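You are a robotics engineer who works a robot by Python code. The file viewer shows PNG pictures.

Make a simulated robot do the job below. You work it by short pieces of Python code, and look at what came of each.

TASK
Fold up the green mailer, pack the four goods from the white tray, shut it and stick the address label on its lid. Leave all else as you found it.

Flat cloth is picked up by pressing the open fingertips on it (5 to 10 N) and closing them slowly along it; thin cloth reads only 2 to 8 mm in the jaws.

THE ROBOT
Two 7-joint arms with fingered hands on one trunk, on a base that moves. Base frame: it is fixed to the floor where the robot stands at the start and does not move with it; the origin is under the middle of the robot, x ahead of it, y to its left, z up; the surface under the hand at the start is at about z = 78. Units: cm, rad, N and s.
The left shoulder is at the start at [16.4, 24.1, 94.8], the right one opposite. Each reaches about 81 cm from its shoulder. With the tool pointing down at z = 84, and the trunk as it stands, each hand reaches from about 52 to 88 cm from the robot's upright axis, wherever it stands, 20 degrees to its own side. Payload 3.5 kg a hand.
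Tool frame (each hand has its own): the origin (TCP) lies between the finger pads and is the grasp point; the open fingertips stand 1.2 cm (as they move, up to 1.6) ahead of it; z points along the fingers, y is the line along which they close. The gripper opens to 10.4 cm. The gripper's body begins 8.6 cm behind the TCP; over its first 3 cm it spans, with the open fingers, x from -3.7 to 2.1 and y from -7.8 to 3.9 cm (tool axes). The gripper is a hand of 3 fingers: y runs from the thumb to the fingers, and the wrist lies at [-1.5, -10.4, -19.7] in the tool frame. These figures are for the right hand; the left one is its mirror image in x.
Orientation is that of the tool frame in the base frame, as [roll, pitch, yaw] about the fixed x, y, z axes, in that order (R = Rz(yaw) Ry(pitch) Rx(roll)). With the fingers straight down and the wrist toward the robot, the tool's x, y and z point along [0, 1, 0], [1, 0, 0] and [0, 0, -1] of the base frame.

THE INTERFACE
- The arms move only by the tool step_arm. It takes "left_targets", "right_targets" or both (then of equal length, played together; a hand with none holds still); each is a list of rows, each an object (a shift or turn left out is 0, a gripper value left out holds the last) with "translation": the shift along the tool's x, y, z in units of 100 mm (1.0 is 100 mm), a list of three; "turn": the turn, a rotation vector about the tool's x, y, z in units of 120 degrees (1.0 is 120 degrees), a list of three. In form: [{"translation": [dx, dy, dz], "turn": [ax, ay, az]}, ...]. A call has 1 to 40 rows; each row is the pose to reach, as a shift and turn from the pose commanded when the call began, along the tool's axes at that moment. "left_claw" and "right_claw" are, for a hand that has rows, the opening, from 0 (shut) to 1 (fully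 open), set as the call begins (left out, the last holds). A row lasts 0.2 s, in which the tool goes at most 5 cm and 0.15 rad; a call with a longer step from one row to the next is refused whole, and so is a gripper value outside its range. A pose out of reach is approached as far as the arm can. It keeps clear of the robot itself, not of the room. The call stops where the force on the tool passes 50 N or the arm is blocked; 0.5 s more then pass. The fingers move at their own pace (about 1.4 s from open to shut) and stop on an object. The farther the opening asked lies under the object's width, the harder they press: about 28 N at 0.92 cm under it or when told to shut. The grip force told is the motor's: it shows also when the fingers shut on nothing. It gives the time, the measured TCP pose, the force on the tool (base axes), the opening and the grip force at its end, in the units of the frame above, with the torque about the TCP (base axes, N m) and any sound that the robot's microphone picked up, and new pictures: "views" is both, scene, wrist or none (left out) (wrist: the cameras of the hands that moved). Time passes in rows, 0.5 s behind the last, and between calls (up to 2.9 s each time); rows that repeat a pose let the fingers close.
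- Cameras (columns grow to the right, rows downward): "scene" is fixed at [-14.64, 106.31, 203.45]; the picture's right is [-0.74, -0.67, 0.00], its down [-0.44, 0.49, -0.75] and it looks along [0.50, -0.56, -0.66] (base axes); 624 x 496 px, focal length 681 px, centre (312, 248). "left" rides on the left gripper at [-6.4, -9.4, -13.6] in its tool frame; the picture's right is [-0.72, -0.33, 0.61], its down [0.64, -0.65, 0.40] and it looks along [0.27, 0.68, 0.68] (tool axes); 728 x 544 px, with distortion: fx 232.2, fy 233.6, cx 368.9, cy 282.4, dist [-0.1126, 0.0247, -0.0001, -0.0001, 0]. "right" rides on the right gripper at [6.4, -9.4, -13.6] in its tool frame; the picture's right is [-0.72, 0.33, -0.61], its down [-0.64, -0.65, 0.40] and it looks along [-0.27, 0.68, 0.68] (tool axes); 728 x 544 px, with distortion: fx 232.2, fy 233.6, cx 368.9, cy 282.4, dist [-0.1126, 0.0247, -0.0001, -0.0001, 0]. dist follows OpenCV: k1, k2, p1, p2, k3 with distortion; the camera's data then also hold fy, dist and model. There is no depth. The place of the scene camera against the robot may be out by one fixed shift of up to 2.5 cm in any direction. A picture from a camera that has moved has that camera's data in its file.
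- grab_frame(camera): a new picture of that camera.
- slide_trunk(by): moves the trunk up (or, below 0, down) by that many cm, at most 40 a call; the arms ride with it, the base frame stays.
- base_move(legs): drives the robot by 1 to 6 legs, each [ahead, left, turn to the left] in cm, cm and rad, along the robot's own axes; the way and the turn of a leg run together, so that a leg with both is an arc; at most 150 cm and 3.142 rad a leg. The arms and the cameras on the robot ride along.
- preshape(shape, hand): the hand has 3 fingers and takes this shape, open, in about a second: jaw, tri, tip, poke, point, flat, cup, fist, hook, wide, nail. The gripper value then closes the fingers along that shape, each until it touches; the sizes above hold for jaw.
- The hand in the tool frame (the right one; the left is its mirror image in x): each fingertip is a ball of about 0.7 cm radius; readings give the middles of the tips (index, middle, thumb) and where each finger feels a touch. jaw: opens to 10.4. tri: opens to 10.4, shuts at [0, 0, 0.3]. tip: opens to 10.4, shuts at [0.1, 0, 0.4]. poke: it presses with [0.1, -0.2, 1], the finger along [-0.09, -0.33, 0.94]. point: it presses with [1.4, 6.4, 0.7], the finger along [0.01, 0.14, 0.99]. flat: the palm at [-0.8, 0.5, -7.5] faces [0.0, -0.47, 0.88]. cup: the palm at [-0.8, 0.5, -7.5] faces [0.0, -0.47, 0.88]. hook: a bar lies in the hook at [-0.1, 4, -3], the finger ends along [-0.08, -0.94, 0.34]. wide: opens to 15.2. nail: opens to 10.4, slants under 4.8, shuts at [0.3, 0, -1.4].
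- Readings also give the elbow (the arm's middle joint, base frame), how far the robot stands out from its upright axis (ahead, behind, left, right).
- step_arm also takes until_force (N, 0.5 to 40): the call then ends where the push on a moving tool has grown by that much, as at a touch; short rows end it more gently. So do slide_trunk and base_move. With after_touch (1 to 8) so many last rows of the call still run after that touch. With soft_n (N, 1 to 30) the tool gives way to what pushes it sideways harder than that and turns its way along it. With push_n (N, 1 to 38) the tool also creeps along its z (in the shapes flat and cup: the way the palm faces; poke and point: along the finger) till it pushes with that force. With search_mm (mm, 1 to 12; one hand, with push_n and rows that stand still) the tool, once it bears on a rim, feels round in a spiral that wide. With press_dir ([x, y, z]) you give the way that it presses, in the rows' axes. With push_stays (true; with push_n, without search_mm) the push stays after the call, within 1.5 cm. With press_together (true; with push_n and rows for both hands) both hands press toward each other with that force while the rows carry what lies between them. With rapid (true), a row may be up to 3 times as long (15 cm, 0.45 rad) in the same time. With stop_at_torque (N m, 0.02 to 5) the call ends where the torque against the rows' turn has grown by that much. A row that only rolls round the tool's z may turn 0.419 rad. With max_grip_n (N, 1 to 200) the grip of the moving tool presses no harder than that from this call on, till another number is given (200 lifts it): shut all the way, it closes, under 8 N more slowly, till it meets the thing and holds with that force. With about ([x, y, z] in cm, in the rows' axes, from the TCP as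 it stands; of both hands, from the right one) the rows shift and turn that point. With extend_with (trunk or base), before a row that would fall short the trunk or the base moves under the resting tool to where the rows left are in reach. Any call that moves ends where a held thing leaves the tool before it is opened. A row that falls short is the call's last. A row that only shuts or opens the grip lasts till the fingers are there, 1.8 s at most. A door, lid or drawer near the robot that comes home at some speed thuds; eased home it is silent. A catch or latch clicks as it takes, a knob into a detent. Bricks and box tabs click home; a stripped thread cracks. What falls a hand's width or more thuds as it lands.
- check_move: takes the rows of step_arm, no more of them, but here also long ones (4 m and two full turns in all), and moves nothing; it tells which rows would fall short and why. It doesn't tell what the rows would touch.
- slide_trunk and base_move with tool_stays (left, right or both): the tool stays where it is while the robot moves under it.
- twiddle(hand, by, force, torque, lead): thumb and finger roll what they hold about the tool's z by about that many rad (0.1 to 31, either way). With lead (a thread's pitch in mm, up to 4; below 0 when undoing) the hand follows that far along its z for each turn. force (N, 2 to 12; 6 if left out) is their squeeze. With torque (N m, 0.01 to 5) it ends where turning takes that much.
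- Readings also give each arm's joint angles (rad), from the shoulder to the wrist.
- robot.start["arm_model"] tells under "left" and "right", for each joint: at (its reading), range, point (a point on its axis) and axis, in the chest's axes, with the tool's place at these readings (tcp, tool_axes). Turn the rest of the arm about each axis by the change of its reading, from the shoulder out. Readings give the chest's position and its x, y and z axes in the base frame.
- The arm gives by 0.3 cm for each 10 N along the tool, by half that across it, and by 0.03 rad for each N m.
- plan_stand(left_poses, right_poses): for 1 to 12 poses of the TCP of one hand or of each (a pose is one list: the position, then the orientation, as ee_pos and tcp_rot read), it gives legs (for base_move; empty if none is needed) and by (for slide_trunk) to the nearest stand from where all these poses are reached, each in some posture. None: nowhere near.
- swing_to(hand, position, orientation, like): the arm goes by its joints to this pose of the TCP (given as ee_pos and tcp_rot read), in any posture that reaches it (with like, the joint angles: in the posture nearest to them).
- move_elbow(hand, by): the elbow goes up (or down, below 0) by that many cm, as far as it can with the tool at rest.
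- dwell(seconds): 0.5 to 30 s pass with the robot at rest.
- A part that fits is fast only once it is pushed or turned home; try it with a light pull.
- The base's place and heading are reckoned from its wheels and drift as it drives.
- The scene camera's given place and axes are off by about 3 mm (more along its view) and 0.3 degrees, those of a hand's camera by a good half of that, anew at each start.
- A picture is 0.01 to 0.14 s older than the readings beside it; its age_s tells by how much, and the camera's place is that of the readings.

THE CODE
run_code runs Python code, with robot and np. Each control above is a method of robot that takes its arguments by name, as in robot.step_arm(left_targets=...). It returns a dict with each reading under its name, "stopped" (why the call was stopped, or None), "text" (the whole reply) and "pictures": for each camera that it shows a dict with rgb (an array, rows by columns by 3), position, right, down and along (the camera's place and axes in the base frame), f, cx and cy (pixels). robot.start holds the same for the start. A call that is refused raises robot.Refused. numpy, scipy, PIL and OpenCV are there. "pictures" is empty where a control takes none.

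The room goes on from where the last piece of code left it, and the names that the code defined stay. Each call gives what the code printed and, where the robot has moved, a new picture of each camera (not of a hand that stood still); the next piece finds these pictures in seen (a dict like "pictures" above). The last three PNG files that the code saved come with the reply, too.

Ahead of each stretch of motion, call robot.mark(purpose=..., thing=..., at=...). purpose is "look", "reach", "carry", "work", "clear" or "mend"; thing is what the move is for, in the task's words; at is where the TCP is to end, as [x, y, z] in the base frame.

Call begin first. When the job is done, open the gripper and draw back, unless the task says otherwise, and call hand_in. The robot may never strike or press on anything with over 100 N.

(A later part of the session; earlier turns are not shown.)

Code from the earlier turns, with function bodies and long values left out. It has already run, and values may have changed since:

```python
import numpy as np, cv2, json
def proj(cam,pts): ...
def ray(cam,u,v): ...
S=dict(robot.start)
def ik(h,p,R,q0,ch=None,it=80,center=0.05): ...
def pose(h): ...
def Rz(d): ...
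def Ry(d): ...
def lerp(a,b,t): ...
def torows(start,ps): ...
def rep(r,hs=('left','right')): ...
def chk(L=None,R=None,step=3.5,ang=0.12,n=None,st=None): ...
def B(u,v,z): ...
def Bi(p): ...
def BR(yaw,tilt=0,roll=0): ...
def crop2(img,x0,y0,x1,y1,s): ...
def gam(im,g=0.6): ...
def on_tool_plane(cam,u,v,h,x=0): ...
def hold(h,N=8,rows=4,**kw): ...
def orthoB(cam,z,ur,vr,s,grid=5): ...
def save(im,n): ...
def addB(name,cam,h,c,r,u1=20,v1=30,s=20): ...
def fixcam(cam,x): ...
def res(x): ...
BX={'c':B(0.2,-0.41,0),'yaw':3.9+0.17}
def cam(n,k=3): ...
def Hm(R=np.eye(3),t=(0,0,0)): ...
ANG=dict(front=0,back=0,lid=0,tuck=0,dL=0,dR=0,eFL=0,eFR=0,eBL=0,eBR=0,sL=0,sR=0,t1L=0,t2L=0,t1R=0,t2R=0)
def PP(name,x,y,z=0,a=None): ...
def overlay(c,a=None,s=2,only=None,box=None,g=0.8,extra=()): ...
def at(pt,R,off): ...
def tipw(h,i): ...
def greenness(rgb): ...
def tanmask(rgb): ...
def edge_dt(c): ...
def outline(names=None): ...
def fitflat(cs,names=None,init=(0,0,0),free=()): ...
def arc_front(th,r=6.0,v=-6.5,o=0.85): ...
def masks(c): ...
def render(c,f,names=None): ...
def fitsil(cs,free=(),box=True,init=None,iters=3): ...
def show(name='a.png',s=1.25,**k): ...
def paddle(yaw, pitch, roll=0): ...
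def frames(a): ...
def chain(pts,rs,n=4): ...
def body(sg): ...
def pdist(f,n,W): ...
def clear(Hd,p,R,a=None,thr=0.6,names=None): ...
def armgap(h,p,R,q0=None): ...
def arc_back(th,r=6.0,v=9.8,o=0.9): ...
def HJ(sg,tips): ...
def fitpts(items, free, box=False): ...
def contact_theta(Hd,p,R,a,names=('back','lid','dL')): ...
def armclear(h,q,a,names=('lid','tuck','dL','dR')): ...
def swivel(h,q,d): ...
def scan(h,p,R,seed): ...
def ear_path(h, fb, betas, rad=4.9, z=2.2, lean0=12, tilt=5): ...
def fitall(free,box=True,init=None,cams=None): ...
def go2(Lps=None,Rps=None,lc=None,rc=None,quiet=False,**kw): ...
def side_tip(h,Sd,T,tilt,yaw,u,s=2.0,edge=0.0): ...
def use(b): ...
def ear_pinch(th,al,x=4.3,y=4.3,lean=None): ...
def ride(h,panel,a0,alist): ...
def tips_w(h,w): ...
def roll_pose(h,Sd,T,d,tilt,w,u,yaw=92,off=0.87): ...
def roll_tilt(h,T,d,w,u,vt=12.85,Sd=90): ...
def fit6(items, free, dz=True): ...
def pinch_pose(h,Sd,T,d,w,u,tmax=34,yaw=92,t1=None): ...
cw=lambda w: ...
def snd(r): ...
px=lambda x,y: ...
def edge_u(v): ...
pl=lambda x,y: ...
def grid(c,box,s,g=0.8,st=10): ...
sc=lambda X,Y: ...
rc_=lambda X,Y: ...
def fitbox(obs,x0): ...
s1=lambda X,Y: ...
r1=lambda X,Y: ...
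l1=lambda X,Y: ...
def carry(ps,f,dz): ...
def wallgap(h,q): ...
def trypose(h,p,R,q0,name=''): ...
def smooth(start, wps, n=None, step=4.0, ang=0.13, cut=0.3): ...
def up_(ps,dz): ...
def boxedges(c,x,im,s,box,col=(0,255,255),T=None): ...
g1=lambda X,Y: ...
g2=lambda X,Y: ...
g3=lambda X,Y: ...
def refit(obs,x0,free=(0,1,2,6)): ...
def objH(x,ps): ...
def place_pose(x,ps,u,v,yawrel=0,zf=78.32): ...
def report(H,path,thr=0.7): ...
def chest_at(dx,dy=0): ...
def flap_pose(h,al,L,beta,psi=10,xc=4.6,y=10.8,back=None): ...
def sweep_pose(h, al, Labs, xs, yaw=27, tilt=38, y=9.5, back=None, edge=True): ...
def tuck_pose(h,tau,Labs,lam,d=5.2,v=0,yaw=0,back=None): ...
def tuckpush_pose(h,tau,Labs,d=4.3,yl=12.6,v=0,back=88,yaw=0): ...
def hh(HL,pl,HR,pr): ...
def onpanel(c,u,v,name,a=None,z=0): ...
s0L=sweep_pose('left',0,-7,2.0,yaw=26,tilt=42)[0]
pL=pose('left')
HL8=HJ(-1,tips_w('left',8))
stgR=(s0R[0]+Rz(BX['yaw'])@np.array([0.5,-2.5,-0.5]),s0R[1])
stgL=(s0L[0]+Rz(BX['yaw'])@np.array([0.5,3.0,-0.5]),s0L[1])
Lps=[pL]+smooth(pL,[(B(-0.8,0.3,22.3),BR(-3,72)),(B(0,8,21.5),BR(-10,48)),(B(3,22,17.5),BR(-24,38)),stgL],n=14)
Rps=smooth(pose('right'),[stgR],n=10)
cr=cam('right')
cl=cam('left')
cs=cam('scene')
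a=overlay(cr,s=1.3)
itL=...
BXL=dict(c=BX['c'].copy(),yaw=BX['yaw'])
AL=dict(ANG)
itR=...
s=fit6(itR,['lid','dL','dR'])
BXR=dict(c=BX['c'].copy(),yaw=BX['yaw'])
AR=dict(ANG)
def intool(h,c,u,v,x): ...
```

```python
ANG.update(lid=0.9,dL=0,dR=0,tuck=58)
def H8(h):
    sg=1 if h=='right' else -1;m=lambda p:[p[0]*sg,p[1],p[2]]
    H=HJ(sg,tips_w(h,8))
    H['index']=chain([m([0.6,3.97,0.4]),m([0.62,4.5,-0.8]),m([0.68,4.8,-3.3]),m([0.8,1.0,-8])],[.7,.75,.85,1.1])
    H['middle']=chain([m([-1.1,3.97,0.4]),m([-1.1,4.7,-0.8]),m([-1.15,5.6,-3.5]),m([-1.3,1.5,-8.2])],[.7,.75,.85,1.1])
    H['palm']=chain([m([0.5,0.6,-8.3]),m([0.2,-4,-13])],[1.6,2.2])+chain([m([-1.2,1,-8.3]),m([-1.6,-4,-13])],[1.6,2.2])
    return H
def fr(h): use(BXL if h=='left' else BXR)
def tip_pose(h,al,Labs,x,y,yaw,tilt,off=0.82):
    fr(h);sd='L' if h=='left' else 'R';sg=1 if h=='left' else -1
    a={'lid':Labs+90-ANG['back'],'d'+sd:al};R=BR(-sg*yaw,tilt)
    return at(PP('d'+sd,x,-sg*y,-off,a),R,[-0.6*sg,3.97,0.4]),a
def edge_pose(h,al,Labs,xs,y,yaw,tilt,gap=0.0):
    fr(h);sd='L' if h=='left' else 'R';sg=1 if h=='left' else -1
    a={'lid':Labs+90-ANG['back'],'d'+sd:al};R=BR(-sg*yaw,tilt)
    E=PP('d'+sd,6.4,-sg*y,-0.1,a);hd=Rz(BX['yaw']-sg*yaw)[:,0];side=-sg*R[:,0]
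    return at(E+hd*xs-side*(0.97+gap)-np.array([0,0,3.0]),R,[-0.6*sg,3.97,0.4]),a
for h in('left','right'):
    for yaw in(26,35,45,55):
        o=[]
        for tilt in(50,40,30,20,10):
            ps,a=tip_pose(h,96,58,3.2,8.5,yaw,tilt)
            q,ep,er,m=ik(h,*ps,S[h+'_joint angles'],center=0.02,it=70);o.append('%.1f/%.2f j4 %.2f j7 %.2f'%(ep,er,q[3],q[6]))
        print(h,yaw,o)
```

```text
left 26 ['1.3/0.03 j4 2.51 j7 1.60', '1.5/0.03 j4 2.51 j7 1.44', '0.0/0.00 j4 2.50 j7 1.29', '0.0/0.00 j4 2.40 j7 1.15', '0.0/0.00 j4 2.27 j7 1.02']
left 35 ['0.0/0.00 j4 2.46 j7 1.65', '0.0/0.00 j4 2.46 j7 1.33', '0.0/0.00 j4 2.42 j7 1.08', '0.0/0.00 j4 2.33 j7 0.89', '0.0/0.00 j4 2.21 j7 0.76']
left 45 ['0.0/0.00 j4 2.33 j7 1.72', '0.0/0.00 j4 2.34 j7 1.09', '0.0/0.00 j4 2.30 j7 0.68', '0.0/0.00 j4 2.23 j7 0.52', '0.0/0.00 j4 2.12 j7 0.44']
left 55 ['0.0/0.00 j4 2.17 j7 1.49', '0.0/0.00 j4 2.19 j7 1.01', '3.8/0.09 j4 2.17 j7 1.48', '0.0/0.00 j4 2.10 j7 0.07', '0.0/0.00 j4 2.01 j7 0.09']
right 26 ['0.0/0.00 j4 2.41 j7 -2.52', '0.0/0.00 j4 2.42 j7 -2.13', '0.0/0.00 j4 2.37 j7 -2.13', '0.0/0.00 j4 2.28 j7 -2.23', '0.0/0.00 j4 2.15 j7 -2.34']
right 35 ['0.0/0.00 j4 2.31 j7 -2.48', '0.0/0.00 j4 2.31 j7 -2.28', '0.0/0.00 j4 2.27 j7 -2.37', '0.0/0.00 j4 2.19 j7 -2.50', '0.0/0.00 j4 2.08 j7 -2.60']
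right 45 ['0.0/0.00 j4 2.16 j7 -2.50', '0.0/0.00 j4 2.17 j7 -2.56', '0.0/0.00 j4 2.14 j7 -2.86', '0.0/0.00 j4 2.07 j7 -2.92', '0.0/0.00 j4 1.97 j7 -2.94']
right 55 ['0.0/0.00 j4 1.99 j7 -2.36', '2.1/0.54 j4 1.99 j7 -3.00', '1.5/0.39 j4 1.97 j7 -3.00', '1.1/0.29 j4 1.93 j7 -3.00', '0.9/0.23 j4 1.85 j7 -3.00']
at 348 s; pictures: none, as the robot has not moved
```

```python
def planA(h):
    k=[(0,-4.6,4.3,11.5,0.55),(0,-4.6,3.3,11.5,0.05),(5,-2.5,3.2,11.45,-0.15),(12,-0.5,3.2,11.4,-0.2),(20,0.5,3.2,11.35,-0.2),(28,1,3.2,11.3,-0.2),(35,1,3.2,11.28,-0.2),(40,1,3.2,11.25,-0.2)]
    return [edge_pose(h,al,L,xs,y,27,48,gap) for al,L,xs,y,gap in k]
def planB(h):
    e=[edge_pose(h,al,1,3.2,11.25,27,48,-0.15) for al in(47,55,63)]
    t=[tip_pose(h,al,1,3.2,y,yw,48,0.72) for al,y,yw in[(72,8.2,28),(81,8.15,29),(89,8.1,30),(94,8.1,31)]]
    return e+t
def planC(h):
    ye=42 if h=='left' else 35
    return [tip_pose(h,96,L,3.2,8.05,31+(ye-31)*L/58,48-13*L/58,0.72) for L in(5,12,20,28,36,44,51,56,58)]
PL={}
for h in('left','right'):
    PL[h]=planA(h)+planB(h)+planC(h);fr(h);H=H8(h);print(h,Bi(pose(h)[0]).round(1))
    for ps,a in PL[h]:
        fr(h);print(' ',{k:round(v) for k,v in a.items()},Bi(ps[0]).round(2),clear(H,*ps,a=a,thr=0.9))
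print(robot.check_move(left_targets=torows(pose('left'),[p for p,a in PL['left']]),right_targets=torows(pose('right'),[p for p,a in PL['right']]))['text'])
```

```text
left [ 8.4 22.7 11.3]
  {'lid': 1, 'dL': 0} [11.81 18.58 12.98] {'index/dL': 0.4}
  {'lid': 1, 'dL': 0} [10.69 18.59 12.98] {'index/dL': 0.2}
  {'lid': 3, 'dL': 5} [ 9.53 18.44 12.98] {'index/dL': 0.1}
  {'lid': 5, 'dL': 12} [ 8.33 18.29 12.93] {'index/dL': 0.1}
  {'lid': 6, 'dL': 20} [ 7.27 18.06 12.85] {'index/dL': 0.1}
  {'lid': 6, 'dL': 28} [ 6.35 17.71 12.77] {'index/dL': 0.1}
  {'lid': 6, 'dL': 35} [ 5.68 17.31 12.74] {'index/dL': 0.2}
  {'lid': 6, 'dL': 40} [ 5.23 16.98 12.7 ] {'index/dL': 0.2}
  {'lid': 6, 'dL': 47} [ 4.68 16.49 12.69] {'index/dL': 0.1}
  {'lid': 6, 'dL': 55} [ 4.11 15.81 12.68] {'index/dL': 0.0}
  {'lid': 6, 'dL': 63} [ 3.63 15.05 12.67] {'index/dL': -0.1}
  {'lid': 6, 'dL': 72} [ 3.33 14.49 12.67] {'index/dL': -0.1}
  {'lid': 6, 'dL': 81} [ 3.14 14.07 12.62] {'index/dL': -0.1}
  {'lid': 6, 'dL': 89} [ 3.04 13.67 12.57] {'index/dL': -0.1}
  {'lid': 6, 'dL': 94} [ 3.02 13.43 12.57] {'index/dL': -0.1}
  {'lid': 10, 'dL': 96} [ 2.44 13.38 12.32] {'index/dL': -0.1}
  {'lid': 18, 'dL': 96} [ 1.52 13.47 11.86] {'index/dL': -0.1}
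  {'lid': 26, 'dL': 96} [ 0.56 13.57 11.21] {'index/dL': -0.1}
  {'lid': 34, 'dL': 96} [-0.28 13.68 10.44] {'index/dL': -0.1}
  {'lid': 42, 'dL': 96} [-0.98 13.78  9.56] {'index/dL': -0.1}
  {'lid': 50, 'dL': 96} [-1.54 13.88  8.6 ] {'index/dL': -0.1}
  {'lid': 56, 'dL': 96} [-1.89 13.97  7.7 ] {'index/dL': -0.1}
  {'lid': 62, 'dL': 96} [-2.07 14.03  7.03] {'index/lid': 0.7, 'index/dL': -0.1, 'index/t1L': 0.9, 'index/t2L': 0.9}
  {'lid': 64, 'dL': 96} [-2.12 14.06  6.76] {'index/lid': 0.6, 'index/dL': -0.1, 'index/sL': 0.8, 'index/t1L': 0.6, 'index/t2L': 0.6, 'middle/sL': 0.7, 'middle/t1L': 0.7}
right [ 10.5 -21.3  12. ]
  {'lid': 1, 'dR': 0} [ 11.81 -18.58  12.98] {'index/dR': 0.4}
  {'lid': 1, 'dR': 0} [ 10.69 -18.59  12.98] {'index/dR': 0.2}
  {'lid': 3, 'dR': 5} [  9.53 -18.44  12.98] {'index/dR': 0.1}
  {'lid': 5, 'dR': 12} [  8.33 -18.29  12.93] {'index/dR': 0.1}
  {'lid': 6, 'dR': 20} [  7.27 -18.06  12.85] {'index/dR': 0.1}
  {'lid': 6, 'dR': 28} [  6.35 -17.71  12.77] {'index/dR': 0.1}
  {'lid': 6, 'dR': 35} [  5.68 -17.31  12.74] {'index/dR': 0.2}
  {'lid': 6, 'dR': 40} [  5.23 -16.98  12.7 ] {'index/dR': 0.2}
  {'lid': 6, 'dR': 47} [  4.68 -16.49  12.69] {'index/dR': 0.1}
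  {'lid': 6, 'dR': 55} [  4.11 -15.81  12.68] {'index/dR': 0.0}
  {'lid': 6, 'dR': 63} [  3.63 -15.05  12.67] {'index/dR': -0.1}
  {'lid': 6, 'dR': 72} [  3.33 -14.49  12.67] {'index/dR': -0.1}
  {'lid': 6, 'dR': 81} [  3.14 -14.07  12.62] {'index/dR': -0.1}
  {'lid': 6, 'dR': 89} [  3.04 -13.67  12.57] {'index/dR': -0.1}
  {'lid': 6, 'dR': 94} [  3.02 -13.43  12.57] {'index/dR': -0.1}
  {'lid': 10, 'dR': 96} [  2.42 -13.36  12.32] {'index/dR': -0.1}
  {'lid': 18, 'dR': 96} [  1.46 -13.41  11.86] {'index/dR': -0.1}
  {'lid': 26, 'dR': 96} [  0.47 -13.48  11.21] {'index/dR': -0.1}
  {'lid': 34, 'dR': 96} [ -0.42 -13.54  10.44] {'index/dR': -0.1}
  {'lid': 42, 'dR': 96} [ -1.17 -13.6    9.56] {'index/dR': -0.1}
  {'lid': 50, 'dR': 96} [ -1.77 -13.66   8.6 ] {'index/dR': -0.1}
  {'lid': 56, 'dR': 96} [ -2.17 -13.72   7.7 ] {'index/lid': 0.9, 'index/dR': -0.1}
  {'lid': 62, 'dR': 96} [ -2.37 -13.76   7.03] {'index/lid': 0.6, 'index/dR': -0.1, 'index/t1R': 0.9, 'index/t2R': 0.9}
  {'lid': 64, 'dR': 96} [ -2.44 -13.77   6.76] {'index/lid': 0.5, 'index/dR': -0.1, 'index/sR': 0.8, 'index/t1R': 0.6, 'index/t2R': 0.6, 'middle/sR': 0.7, 'middle/t1R': 0.7}
every row is in reach
left fingertips at the last pose, as now bent (base frame): [[48.9, 20.0, 87.0], [49.9, 21.3, 87.0], [44.1, 24.7, 82.4]]
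right fingertips at the last pose, as now bent (base frame): [[50.0, -2.8, 86.9], [51.1, -4.1, 86.9], [45.2, -7.5, 82.4]]
at 348 s; pictures: scene
```

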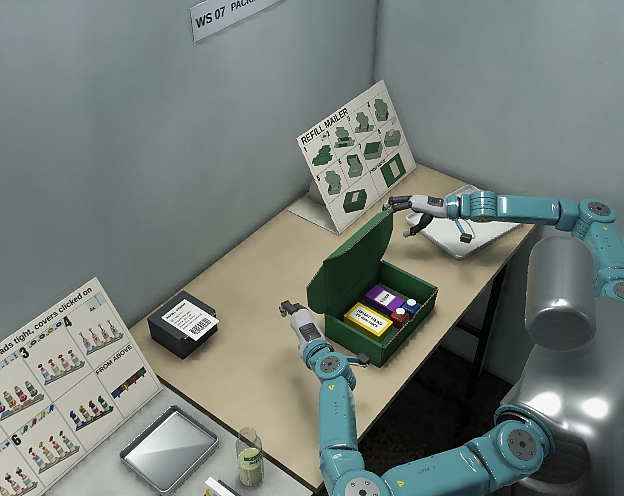

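```python
def planA(h):
    k=[(0,-4.6,4.3,11.5,0.5),(0,-4.6,3.3,11.5,0.0),(3,-3.3,3.2,11.48,-0.15),(7,-2,3.2,11.45,-0.27),(13,-0.5,3.2,11.4,-0.3),(20,0.5,3.2,11.35,-0.3),(28,1,3.2,11.3,-0.3),(35,1,3.2,11.28,-0.3),(40,1,3.2,11.25,-0.3)]
    return [edge_pose(h,al,L,xs,y,27,48,gap) for al,L,xs,y,gap in k]
P={}
for h in('left','right'):
    A=[p for p,a in planA(h)]
    P[h]=smooth(pose(h),[(A[0][0]*0.6+pose(h)[0]*0.4+Rz(3.5)@np.array([0.9,0,0]),lerp(pose(h),A[0],0.6)[1]),A[0]],n=4)+A[1:]
    fr(h);print([Bi(p).round(1).tolist() for p,_ in P[h][:5]])
robot.mark(purpose='work',thing='dust flaps of the mailer',at=P['left'][-1][0].round(1).tolist())
r=go2(P['left'],P['right'])
cr=cam('right');cl=cam('left');cs=cam('scene')
aa={'lid':6.5,'dL':40,'dR':40}
use(BXR);a=overlay(cr,aa,s=1.3);use(BXL);save(np.hstack([overlay(cl,aa,s=1.3),a]),'lr.png')
save(overlay(cs,aa,s=7,box=(270,170,460,380)),'s_box.png')
```

```text
[[9.2, 22.0, 11.5], [10.5, 20.9, 12.0], [11.5, 19.5, 12.6], [11.8, 18.5, 13.0], [10.7, 18.5, 13.0]]
[[10.9, -20.8, 12.2], [11.7, -20.0, 12.4], [12.0, -19.1, 12.8], [11.8, -18.5, 13.0], [10.7, -18.5, 13.0]]
t 351.1 stopped: None
  left [53.7, 26.18, 91.25] rot [2.298, 0.009, 1.147] F [-0.3, 6.0, 2.5] T [-0.38, 0.11, -0.29] op 6.82 grip 0.1 elb [18.08, 58.99, 97.44]
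     tips [[-0.69, 4.04, 0.41], [1.11, 3.93, 0.38], [0.0, -4.15, 0.36]] q [2.138, 1.204, -1.724, 2.236, 0.133, -0.613, 1.529]
  right [55.45, -8.52, 90.65] rot [2.304, -0.016, 2.106] F [1.2, -7.7, 1.0] T [0.51, 0.15, 0.1] op 6.75 grip 0.0 elb [20.05, -41.68, 90.58]
     tips [[0.44, 3.98, 0.39], [-1.08, 3.97, 0.39], [0.05, -4.08, 0.34]] q [1.588, 1.068, -1.086, 2.089, -2.635, 0.515, -2.178]
   left_touch : [[-1.42, 2.54, -7.17], None, None]
   right_touch : [[1.54, 4.15, -4.55], None, None]
   left joints allow a turn about the tool's z of : [3.142, -2.094]
   right joints allow a turn about the tool's z of : [6.283, -0.349]
at 351 s; pictures: scene, right, left, lr.png, s_box.png
```

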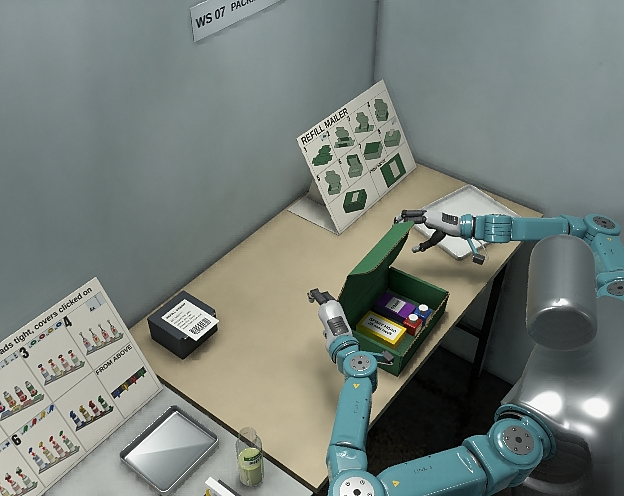

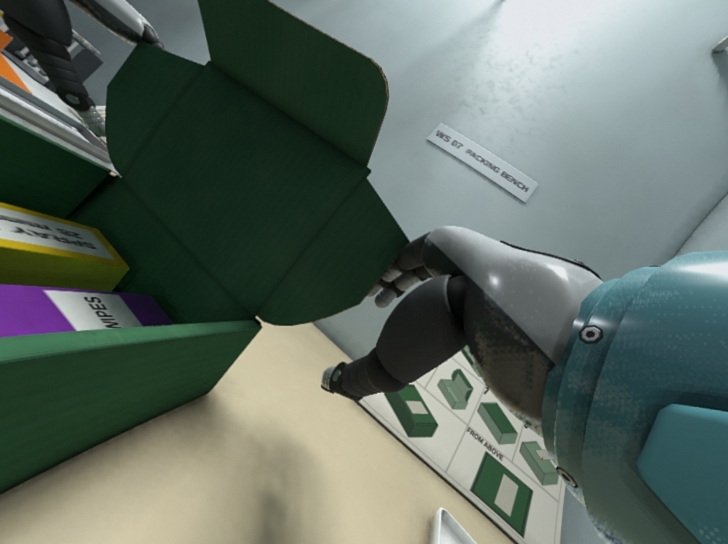

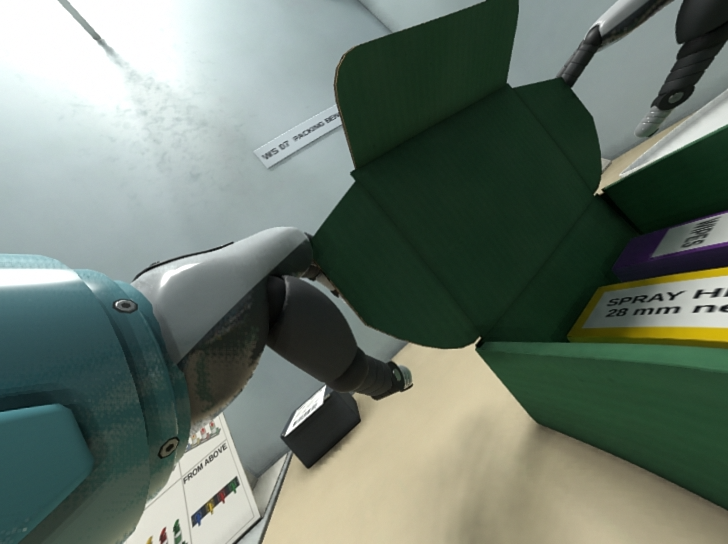

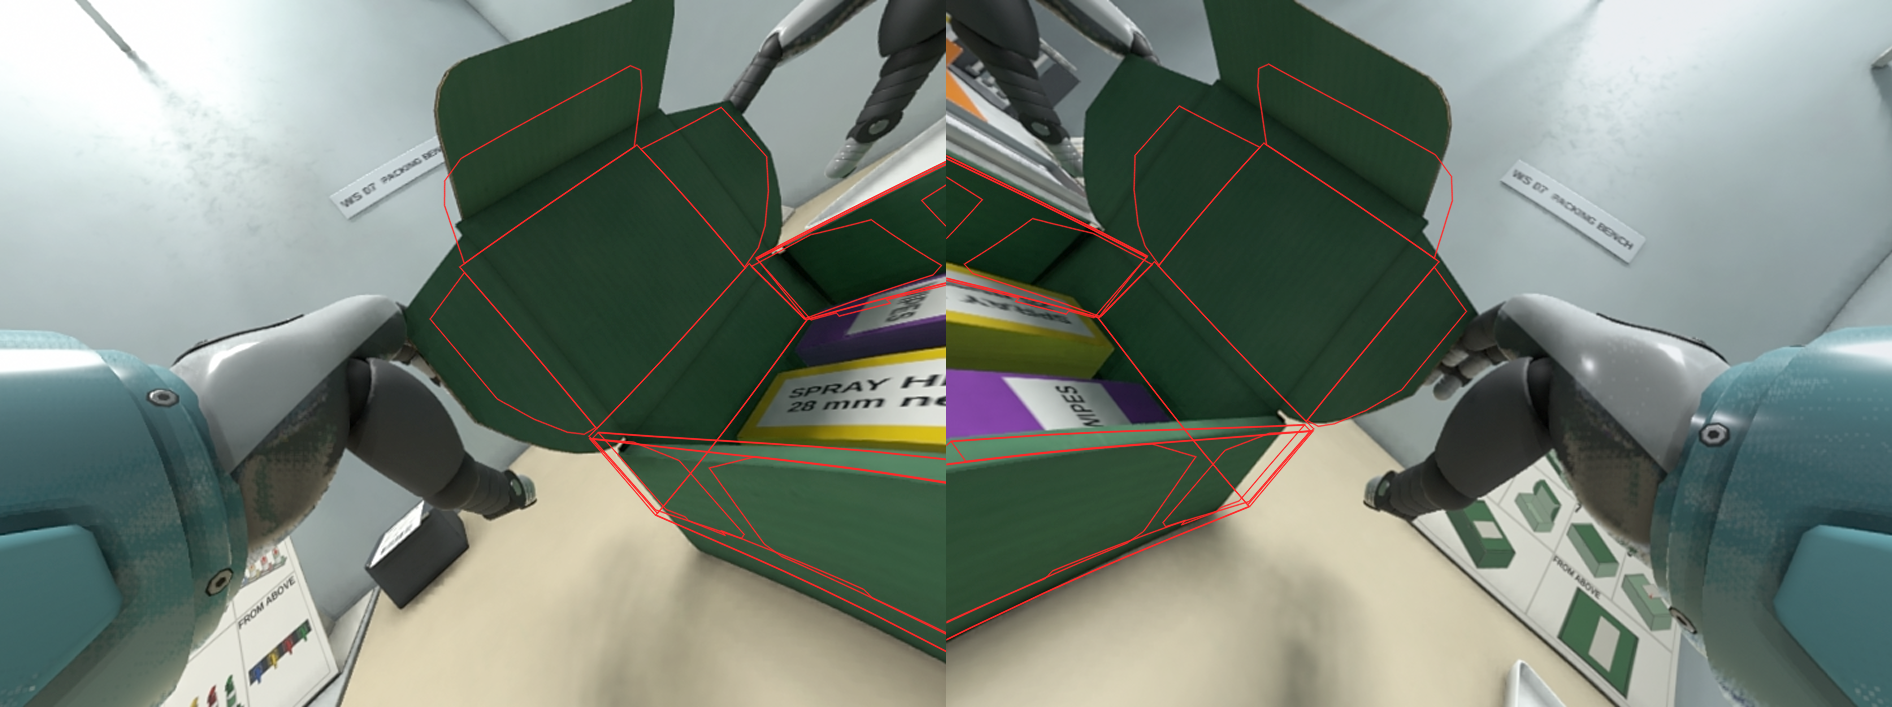

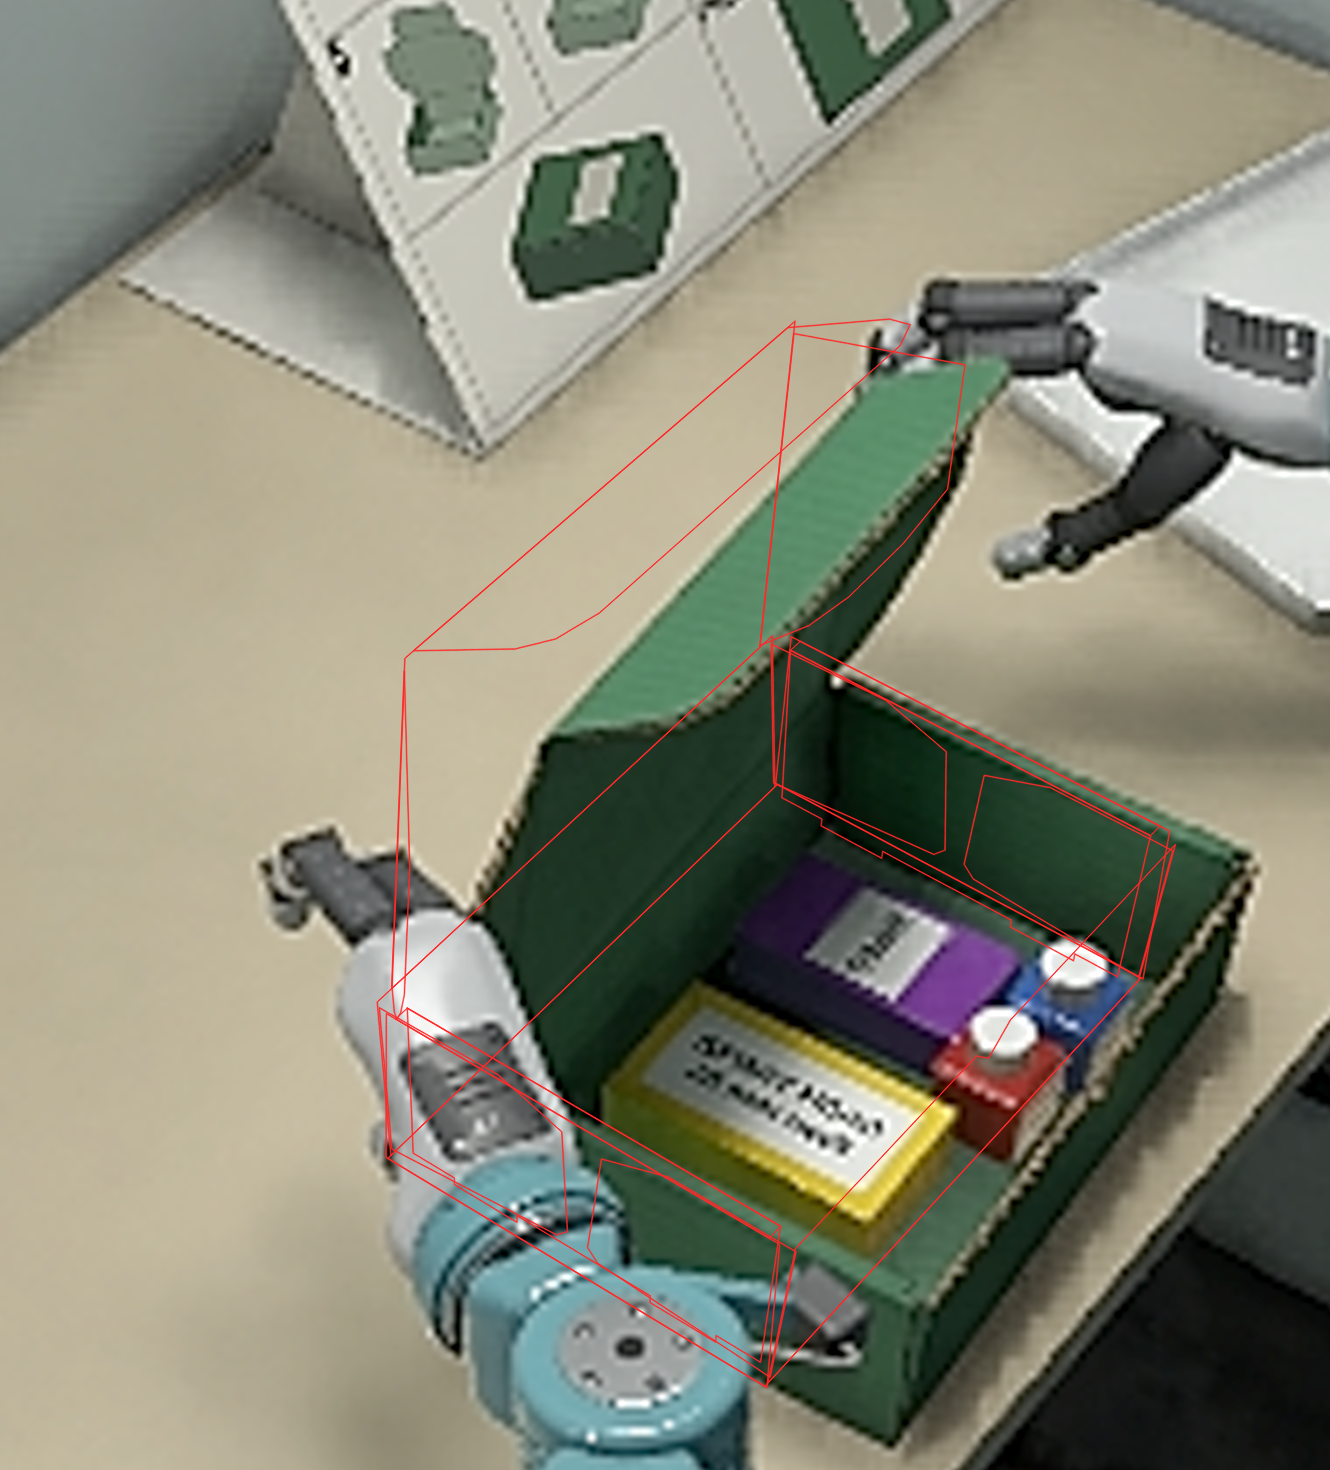

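```python
save(grid(cl,(280,0,728,460),4,g=0.6),'z1.png')
save(grid(cr,(0,0,460,420),4,g=0.6),'z2.png')
```

```text
at 351 s; pictures: z1.png, z2.png
```

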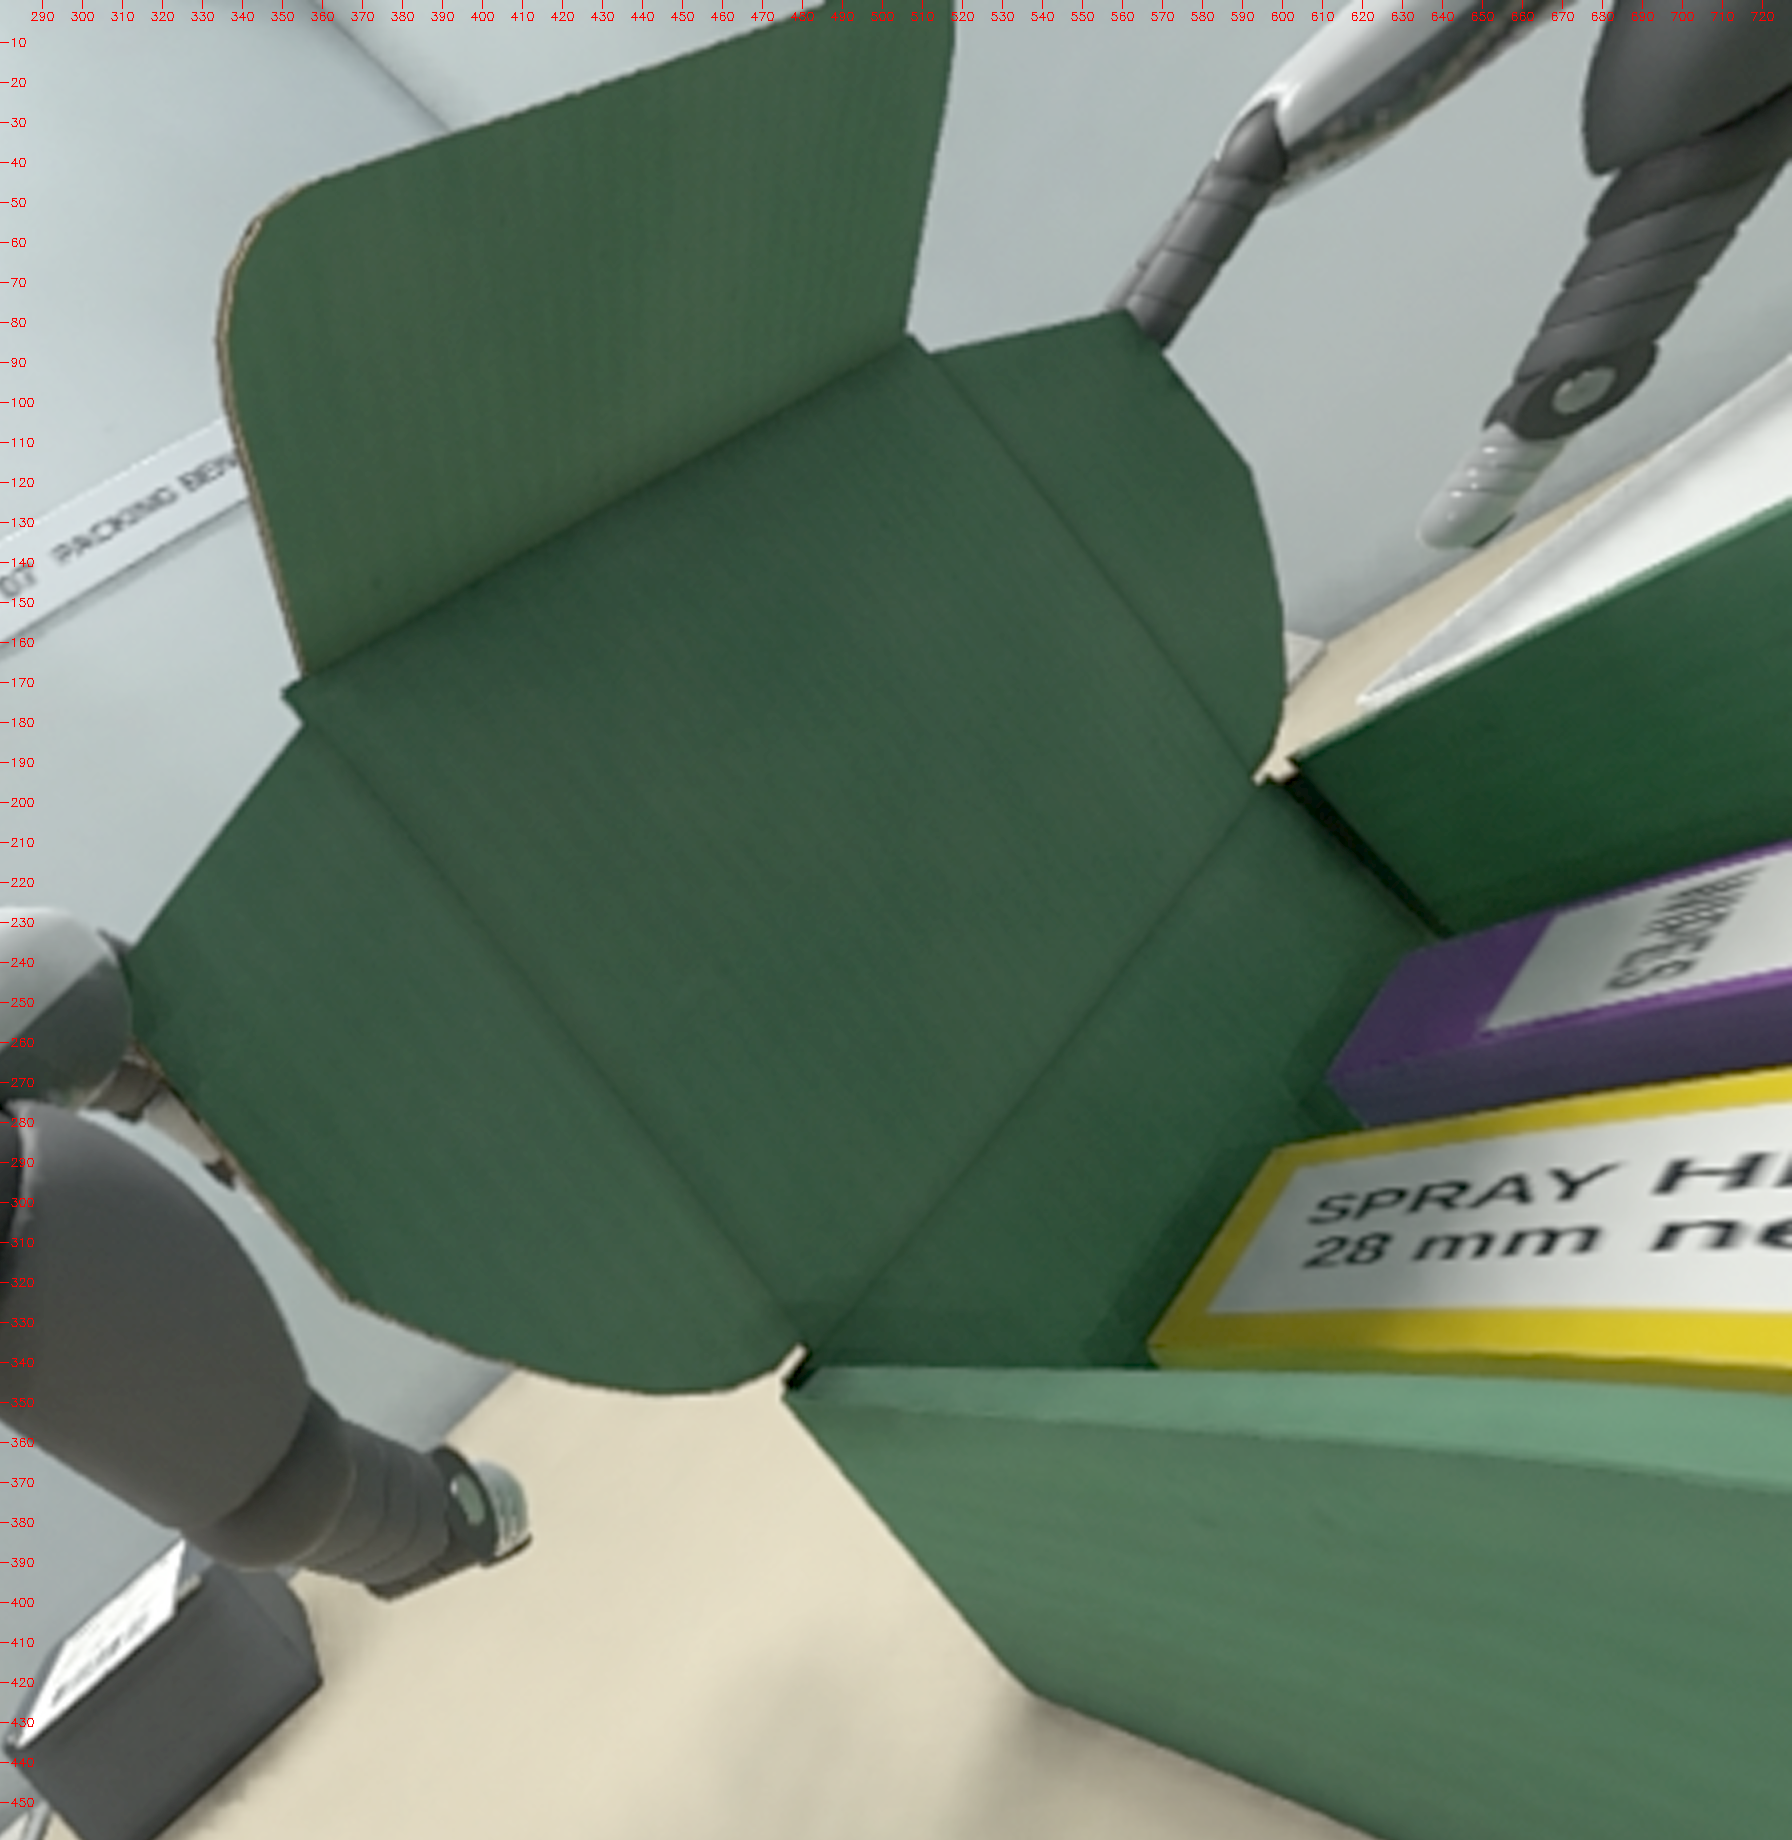

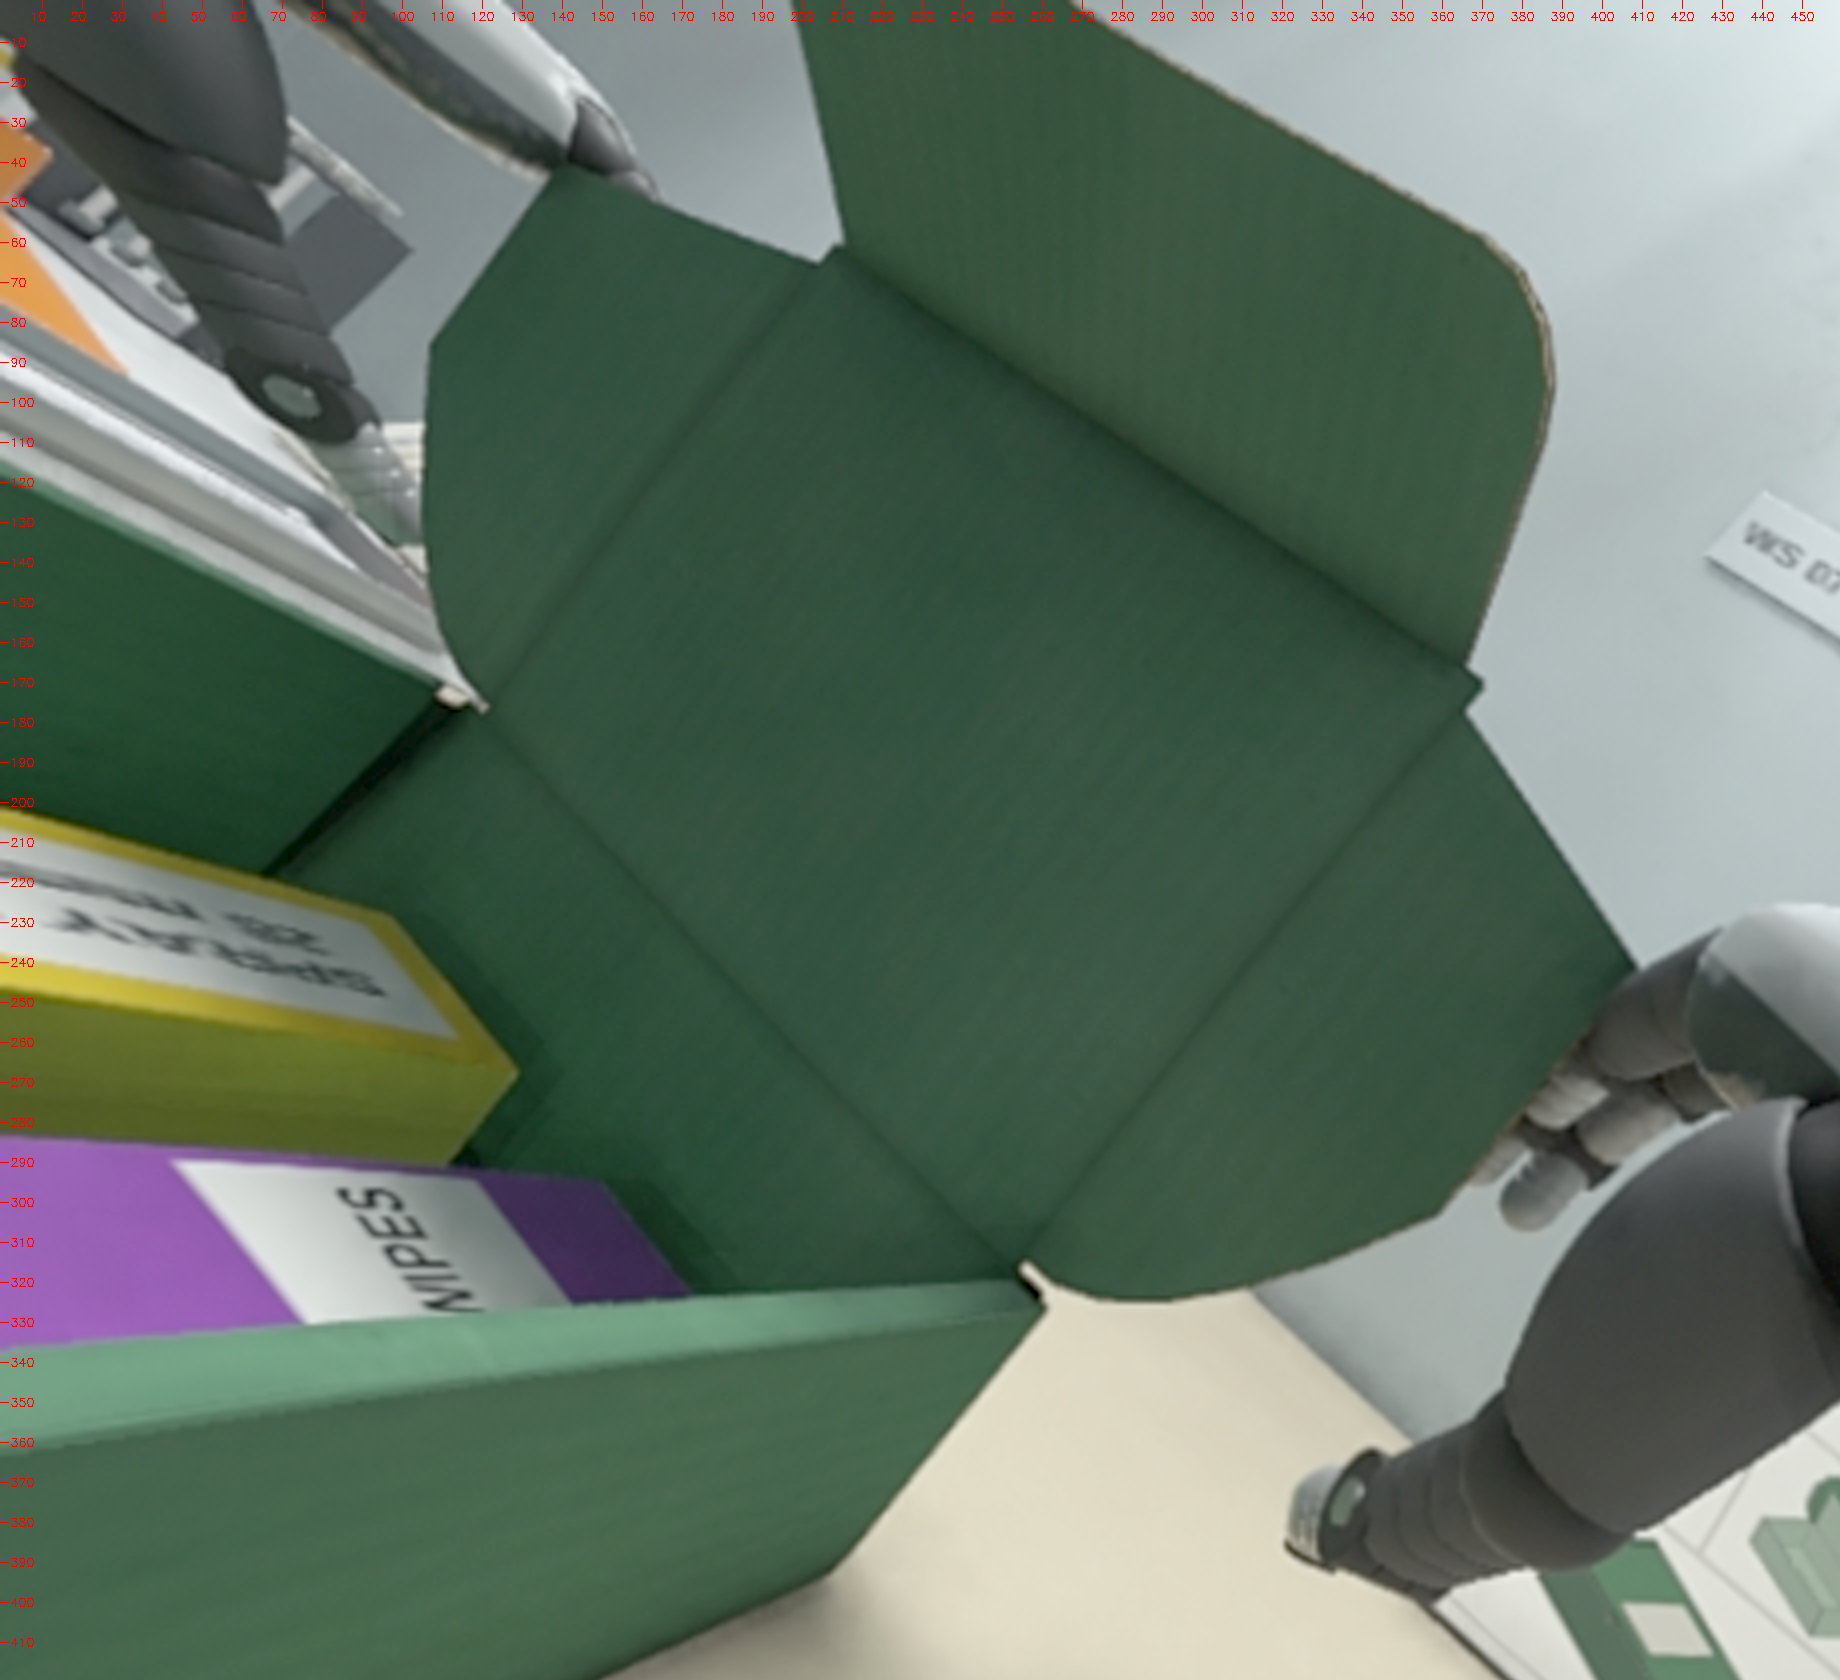

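```python
gl=lambda X,Y,x0=280,s=4,y0=0:(X/s-0.5+x0,Y/s-0.5+y0)
gr=lambda X,Y,x0=0,s=4,y0=0:(X/s-0.5+x0,Y/s-0.5+y0)
def fitboth(itL,itR,free):
    global BXL,BXR,AL,AR
    A0=dict(ANG)
    use(BXL);s=fit6(itL,free);print(s.fun.round(1));BXL=dict(c=BX['c'].copy(),yaw=BX['yaw']);AL=dict(ANG)
    use(BXR);s=fit6(itR,free);print(s.fun.round(1));BXR=dict(c=BX['c'].copy(),yaw=BX['yaw']);AR=dict(ANG)
    for k in free: ANG[k]=(AL[k]+AR[k])/2
itL=[(cl,'dL',(6.4,-6.7,0.0),gl(345,1298)),(cl,'lid',(15.4,10.9,0.1),gl(282,692)),(cl,'lid',(0,10.9,0.1),gl(803,1347)),(cl,'lid',(15.4,-10.9,0.1),gl(912,335)),(cl,'dR',(6.4,12.5,0.12),gl(1125,308)),(cl,'dR',(6.4,6.7,0.12),gl(1250,467)),(cl,'lid',(0,-10.9,0.1),gl(1255,780)),(cl,'base',(8.0,11.99,-0.15),gl(1032,1692))]
itR=[(cr,'dR',(6.4,6.7,0.0),gr(1440,1214)),(cr,'lid',(15.4,-10.9,0.1),gr(1484,683)),(cr,'lid',(0,-10.9,0.1),gr(1022,1262)),(cr,'lid',(15.4,10.9,0.1),gr(836,243)),(cr,'dL',(6.4,-12.5,0.12),gr(568,162)),(cr,'dL',(6.4,-6.7,0.12),gr(430,345)),(cr,'lid',(0,10.9,0.1),gr(487,710)),(cr,'base',(8.0,-11.99,-0.15),gr(832,1574))]
fitboth(itL,itR,['lid','dL','dR','back'])
for h in('left','right'):
    fr(h);p,R=pose(h);t=S[h+'_touch'][0];w=p+R@np.array(t);F=frames(ANG)['dL' if h=='left' else 'dR']
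    print(h,'tcp',Bi(p).round(2),'touch',Bi(w).round(2),'on flap',(np.linalg.inv(F)@np.r_[w,1]).round(2),'tip',Bi(tipw(h,0)).round(2))
```

```text
{'lid': np.float64(10.7), 'dL': np.float64(14.0), 'dR': np.float64(10.4), 'back': np.float64(83.8)} [45.42  8.72 78.38] 7.0 rms 0.5
[-0.1 -0.2 -0.3  0.1  0.3  0.2 -0.7 -0.6 -0.2 -0.6  0.1  0.6  0.7  1.4  0.2 -0.7  0.2]
{'lid': np.float64(10.1), 'dL': np.float64(10.5), 'dR': np.float64(11.8), 'back': np.float64(84.4)} [45.55  8.35 78.44] 8.1 rms 0.6
[-0.   0.1  0.3 -0.1  0.   0.7  0.7 -0.1 -0.6 -0.3  0.7  0.1 -0.9  1.  -0.4 -1.1  0.6]
left tcp [10.35 16.32 12.87] touch [ 6.51 17.06 19.54] on flap [  6.27 -12.47  -0.14   1.  ] tip [12.56 14.19 15.62]
right tcp [  7.42 -18.1   12.21] touch [  6.31 -17.    18.36] on flap [ 6.27 11.31  0.28  1.  ] tip [  9.99 -16.6   14.91]
at 351 s; pictures: none, as the robot has not moved
```

```python
def cur_ang(h):
    fr(h);p,R=pose(h);y=Rz(BX['yaw']).T@R;  # yaw, tilt in box frame
    return np.degrees(np.arctan2(-y[0,0],y[1,0])),np.degrees(np.arctan2(y[2,1],-y[2,2]))
CT={};CF={}
for h in('left','right'):
    fr(h);p,R=pose(h);CT[h]=np.array(S[h+'_touch'][0]);A_=AL if h=='left' else AR;sd='dL' if h=='left' else 'dR'
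    CF[h]=(np.linalg.inv(frames(A_)[sd])@np.r_[p+R@CT[h],1])[:3];print(h,cur_ang(h),CF[h].round(2),A_[sd],A_['lid'],A_['back'])
def stick(h,al,dlid,dy,yaw,tilt,sq):
    fr(h);A_=dict(AL if h=='left' else AR);sd='dL' if h=='left' else 'dR';sg=1 if h=='left' else -1
    A_[sd]=al;A_['lid']+=dlid
    E=(frames(A_)[sd]@np.r_[CF[h]+[0,sg*dy,0],1])[:3]-Rz(BX['yaw'])[:,1]*sg*sq
    return at(E,BR(-sg*yaw,tilt),CT[h]),A_
def plan1(h):
    y0,t0=cur_ang(h);y0=abs(y0);a0=(AL['dL'] if h=='left' else AR['dR']);D=0.9 if h=='left' else 0.35
    k=[(0.0,0.2,0.25,0.0),(0.0,0.45,0.55,0.03),(0.03,0.7,0.85,0.08),(0.1,0.9,1,0.16),(0.22,1,1,0.22),(0.4,1.1,1,0.22),(0.6,1.2,1,0.18),(0.82,1.3,1,0.12),(1,1.35,1,0.08)]
    return [stick(h,a0+(42-a0)*f,-2*f,D*min(d,1)+max(0,d-1),y0+(11-y0)*g,t0,sq) for f,d,g,sq in k]
P={}
for h in('left','right'):
    pl=plan1(h);P[h]=[p for p,a in pl];H=H8(h)
    for ps,a in pl: fr(h);print(' ',round(a['dL' if h=='left' else 'dR']),Bi(ps[0]).round(2),clear(H,*ps,a=a,thr=1.2))
print(robot.check_move(left_targets=torows(pose('left'),P['left']+[stick('left',80,-3,1.4,6,48,0)[0]]),right_targets=torows(pose('right'),P['right']+[stick('right',80,-3,0.9,6,48,0)[0]]))['text'])
```

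```text
left (np.float64(-31.289097724880783), np.float64(48.334298678936825)) [  6.27 -12.48  -0.31] 14.029243423066196 10.722748339264118 83.80831842726694
right (np.float64(22.527428398442538), np.float64(47.99052400185835)) [ 6.27 11.31  0.17] 11.808434370730668 10.142918932290174 84.35660413826277
  14 [10.44 16.71 12.7 ] {'palm/dL': 0.4, 'index/dL': -0.2}
  14 [10.47 17.1  12.48] {'palm/dL': 0.3, 'index/dL': -0.2}
  15 [10.38 17.45 12.25] {'palm/dL': 0.3, 'index/dL': -0.2}
  17 [10.19 17.52 12.06] {'palm/dL': 0.3, 'index/dL': -0.3}
  20 [ 9.89 17.37 11.95] {'palm/dL': 0.2, 'index/dL': -0.3}
  25 [ 9.45 17.18 11.83] {'palm/dL': 0.2, 'index/dL': -0.3}
  31 [ 8.98 16.96 11.72] {'palm/dL': 0.3, 'index/dL': -0.2}
  37 [ 8.49 16.67 11.62] {'palm/dL': 0.3, 'index/dL': -0.2}
  42 [ 8.12 16.38 11.58] {'palm/dL': 0.4, 'index/dL': -0.2}
  12 [  7.4  -18.25  12.16] {'index/dR': -0.1}
  12 [  7.33 -18.28  12.08] {'index/dR': -0.1}
  13 [  7.17 -18.27  11.98] {'index/dR': -0.1}
  15 [  6.94 -18.15  11.9 ] {'index/dR': -0.2}
  18 [  6.61 -17.97  11.85] {'index/dR': -0.2}
  24 [  6.14 -17.74  11.73] {'index/dR': -0.3}
  30 [  5.64 -17.46  11.62] {'index/dR': -0.3}
  37 [  5.13 -17.11  11.52] {'index/dR': -0.2}
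  42 [  4.75 -16.76  11.48] {'index/dR': -0.2}
right hand would fall short: row 10 (row 10: joint 5 at its end (1 is at the shoulder); short by 2.8 cm and 0.07 rad; another posture of the arm reaches the last pose; with extend_with the robot looks for a place from which the rows are in reach)
left fingertips at the last pose, as now bent (base frame): [[52.8, 21.7, 92.2], [52.7, 23.5, 92.2], [47.3, 22.4, 86.3]]
right fingertips at the last pose, as now bent (base frame): [[53.1, -2.7, 92.6], [53.5, -4.3, 92.6], [47.9, -4.7, 86.6]]
at 351 s; pictures: scene
```

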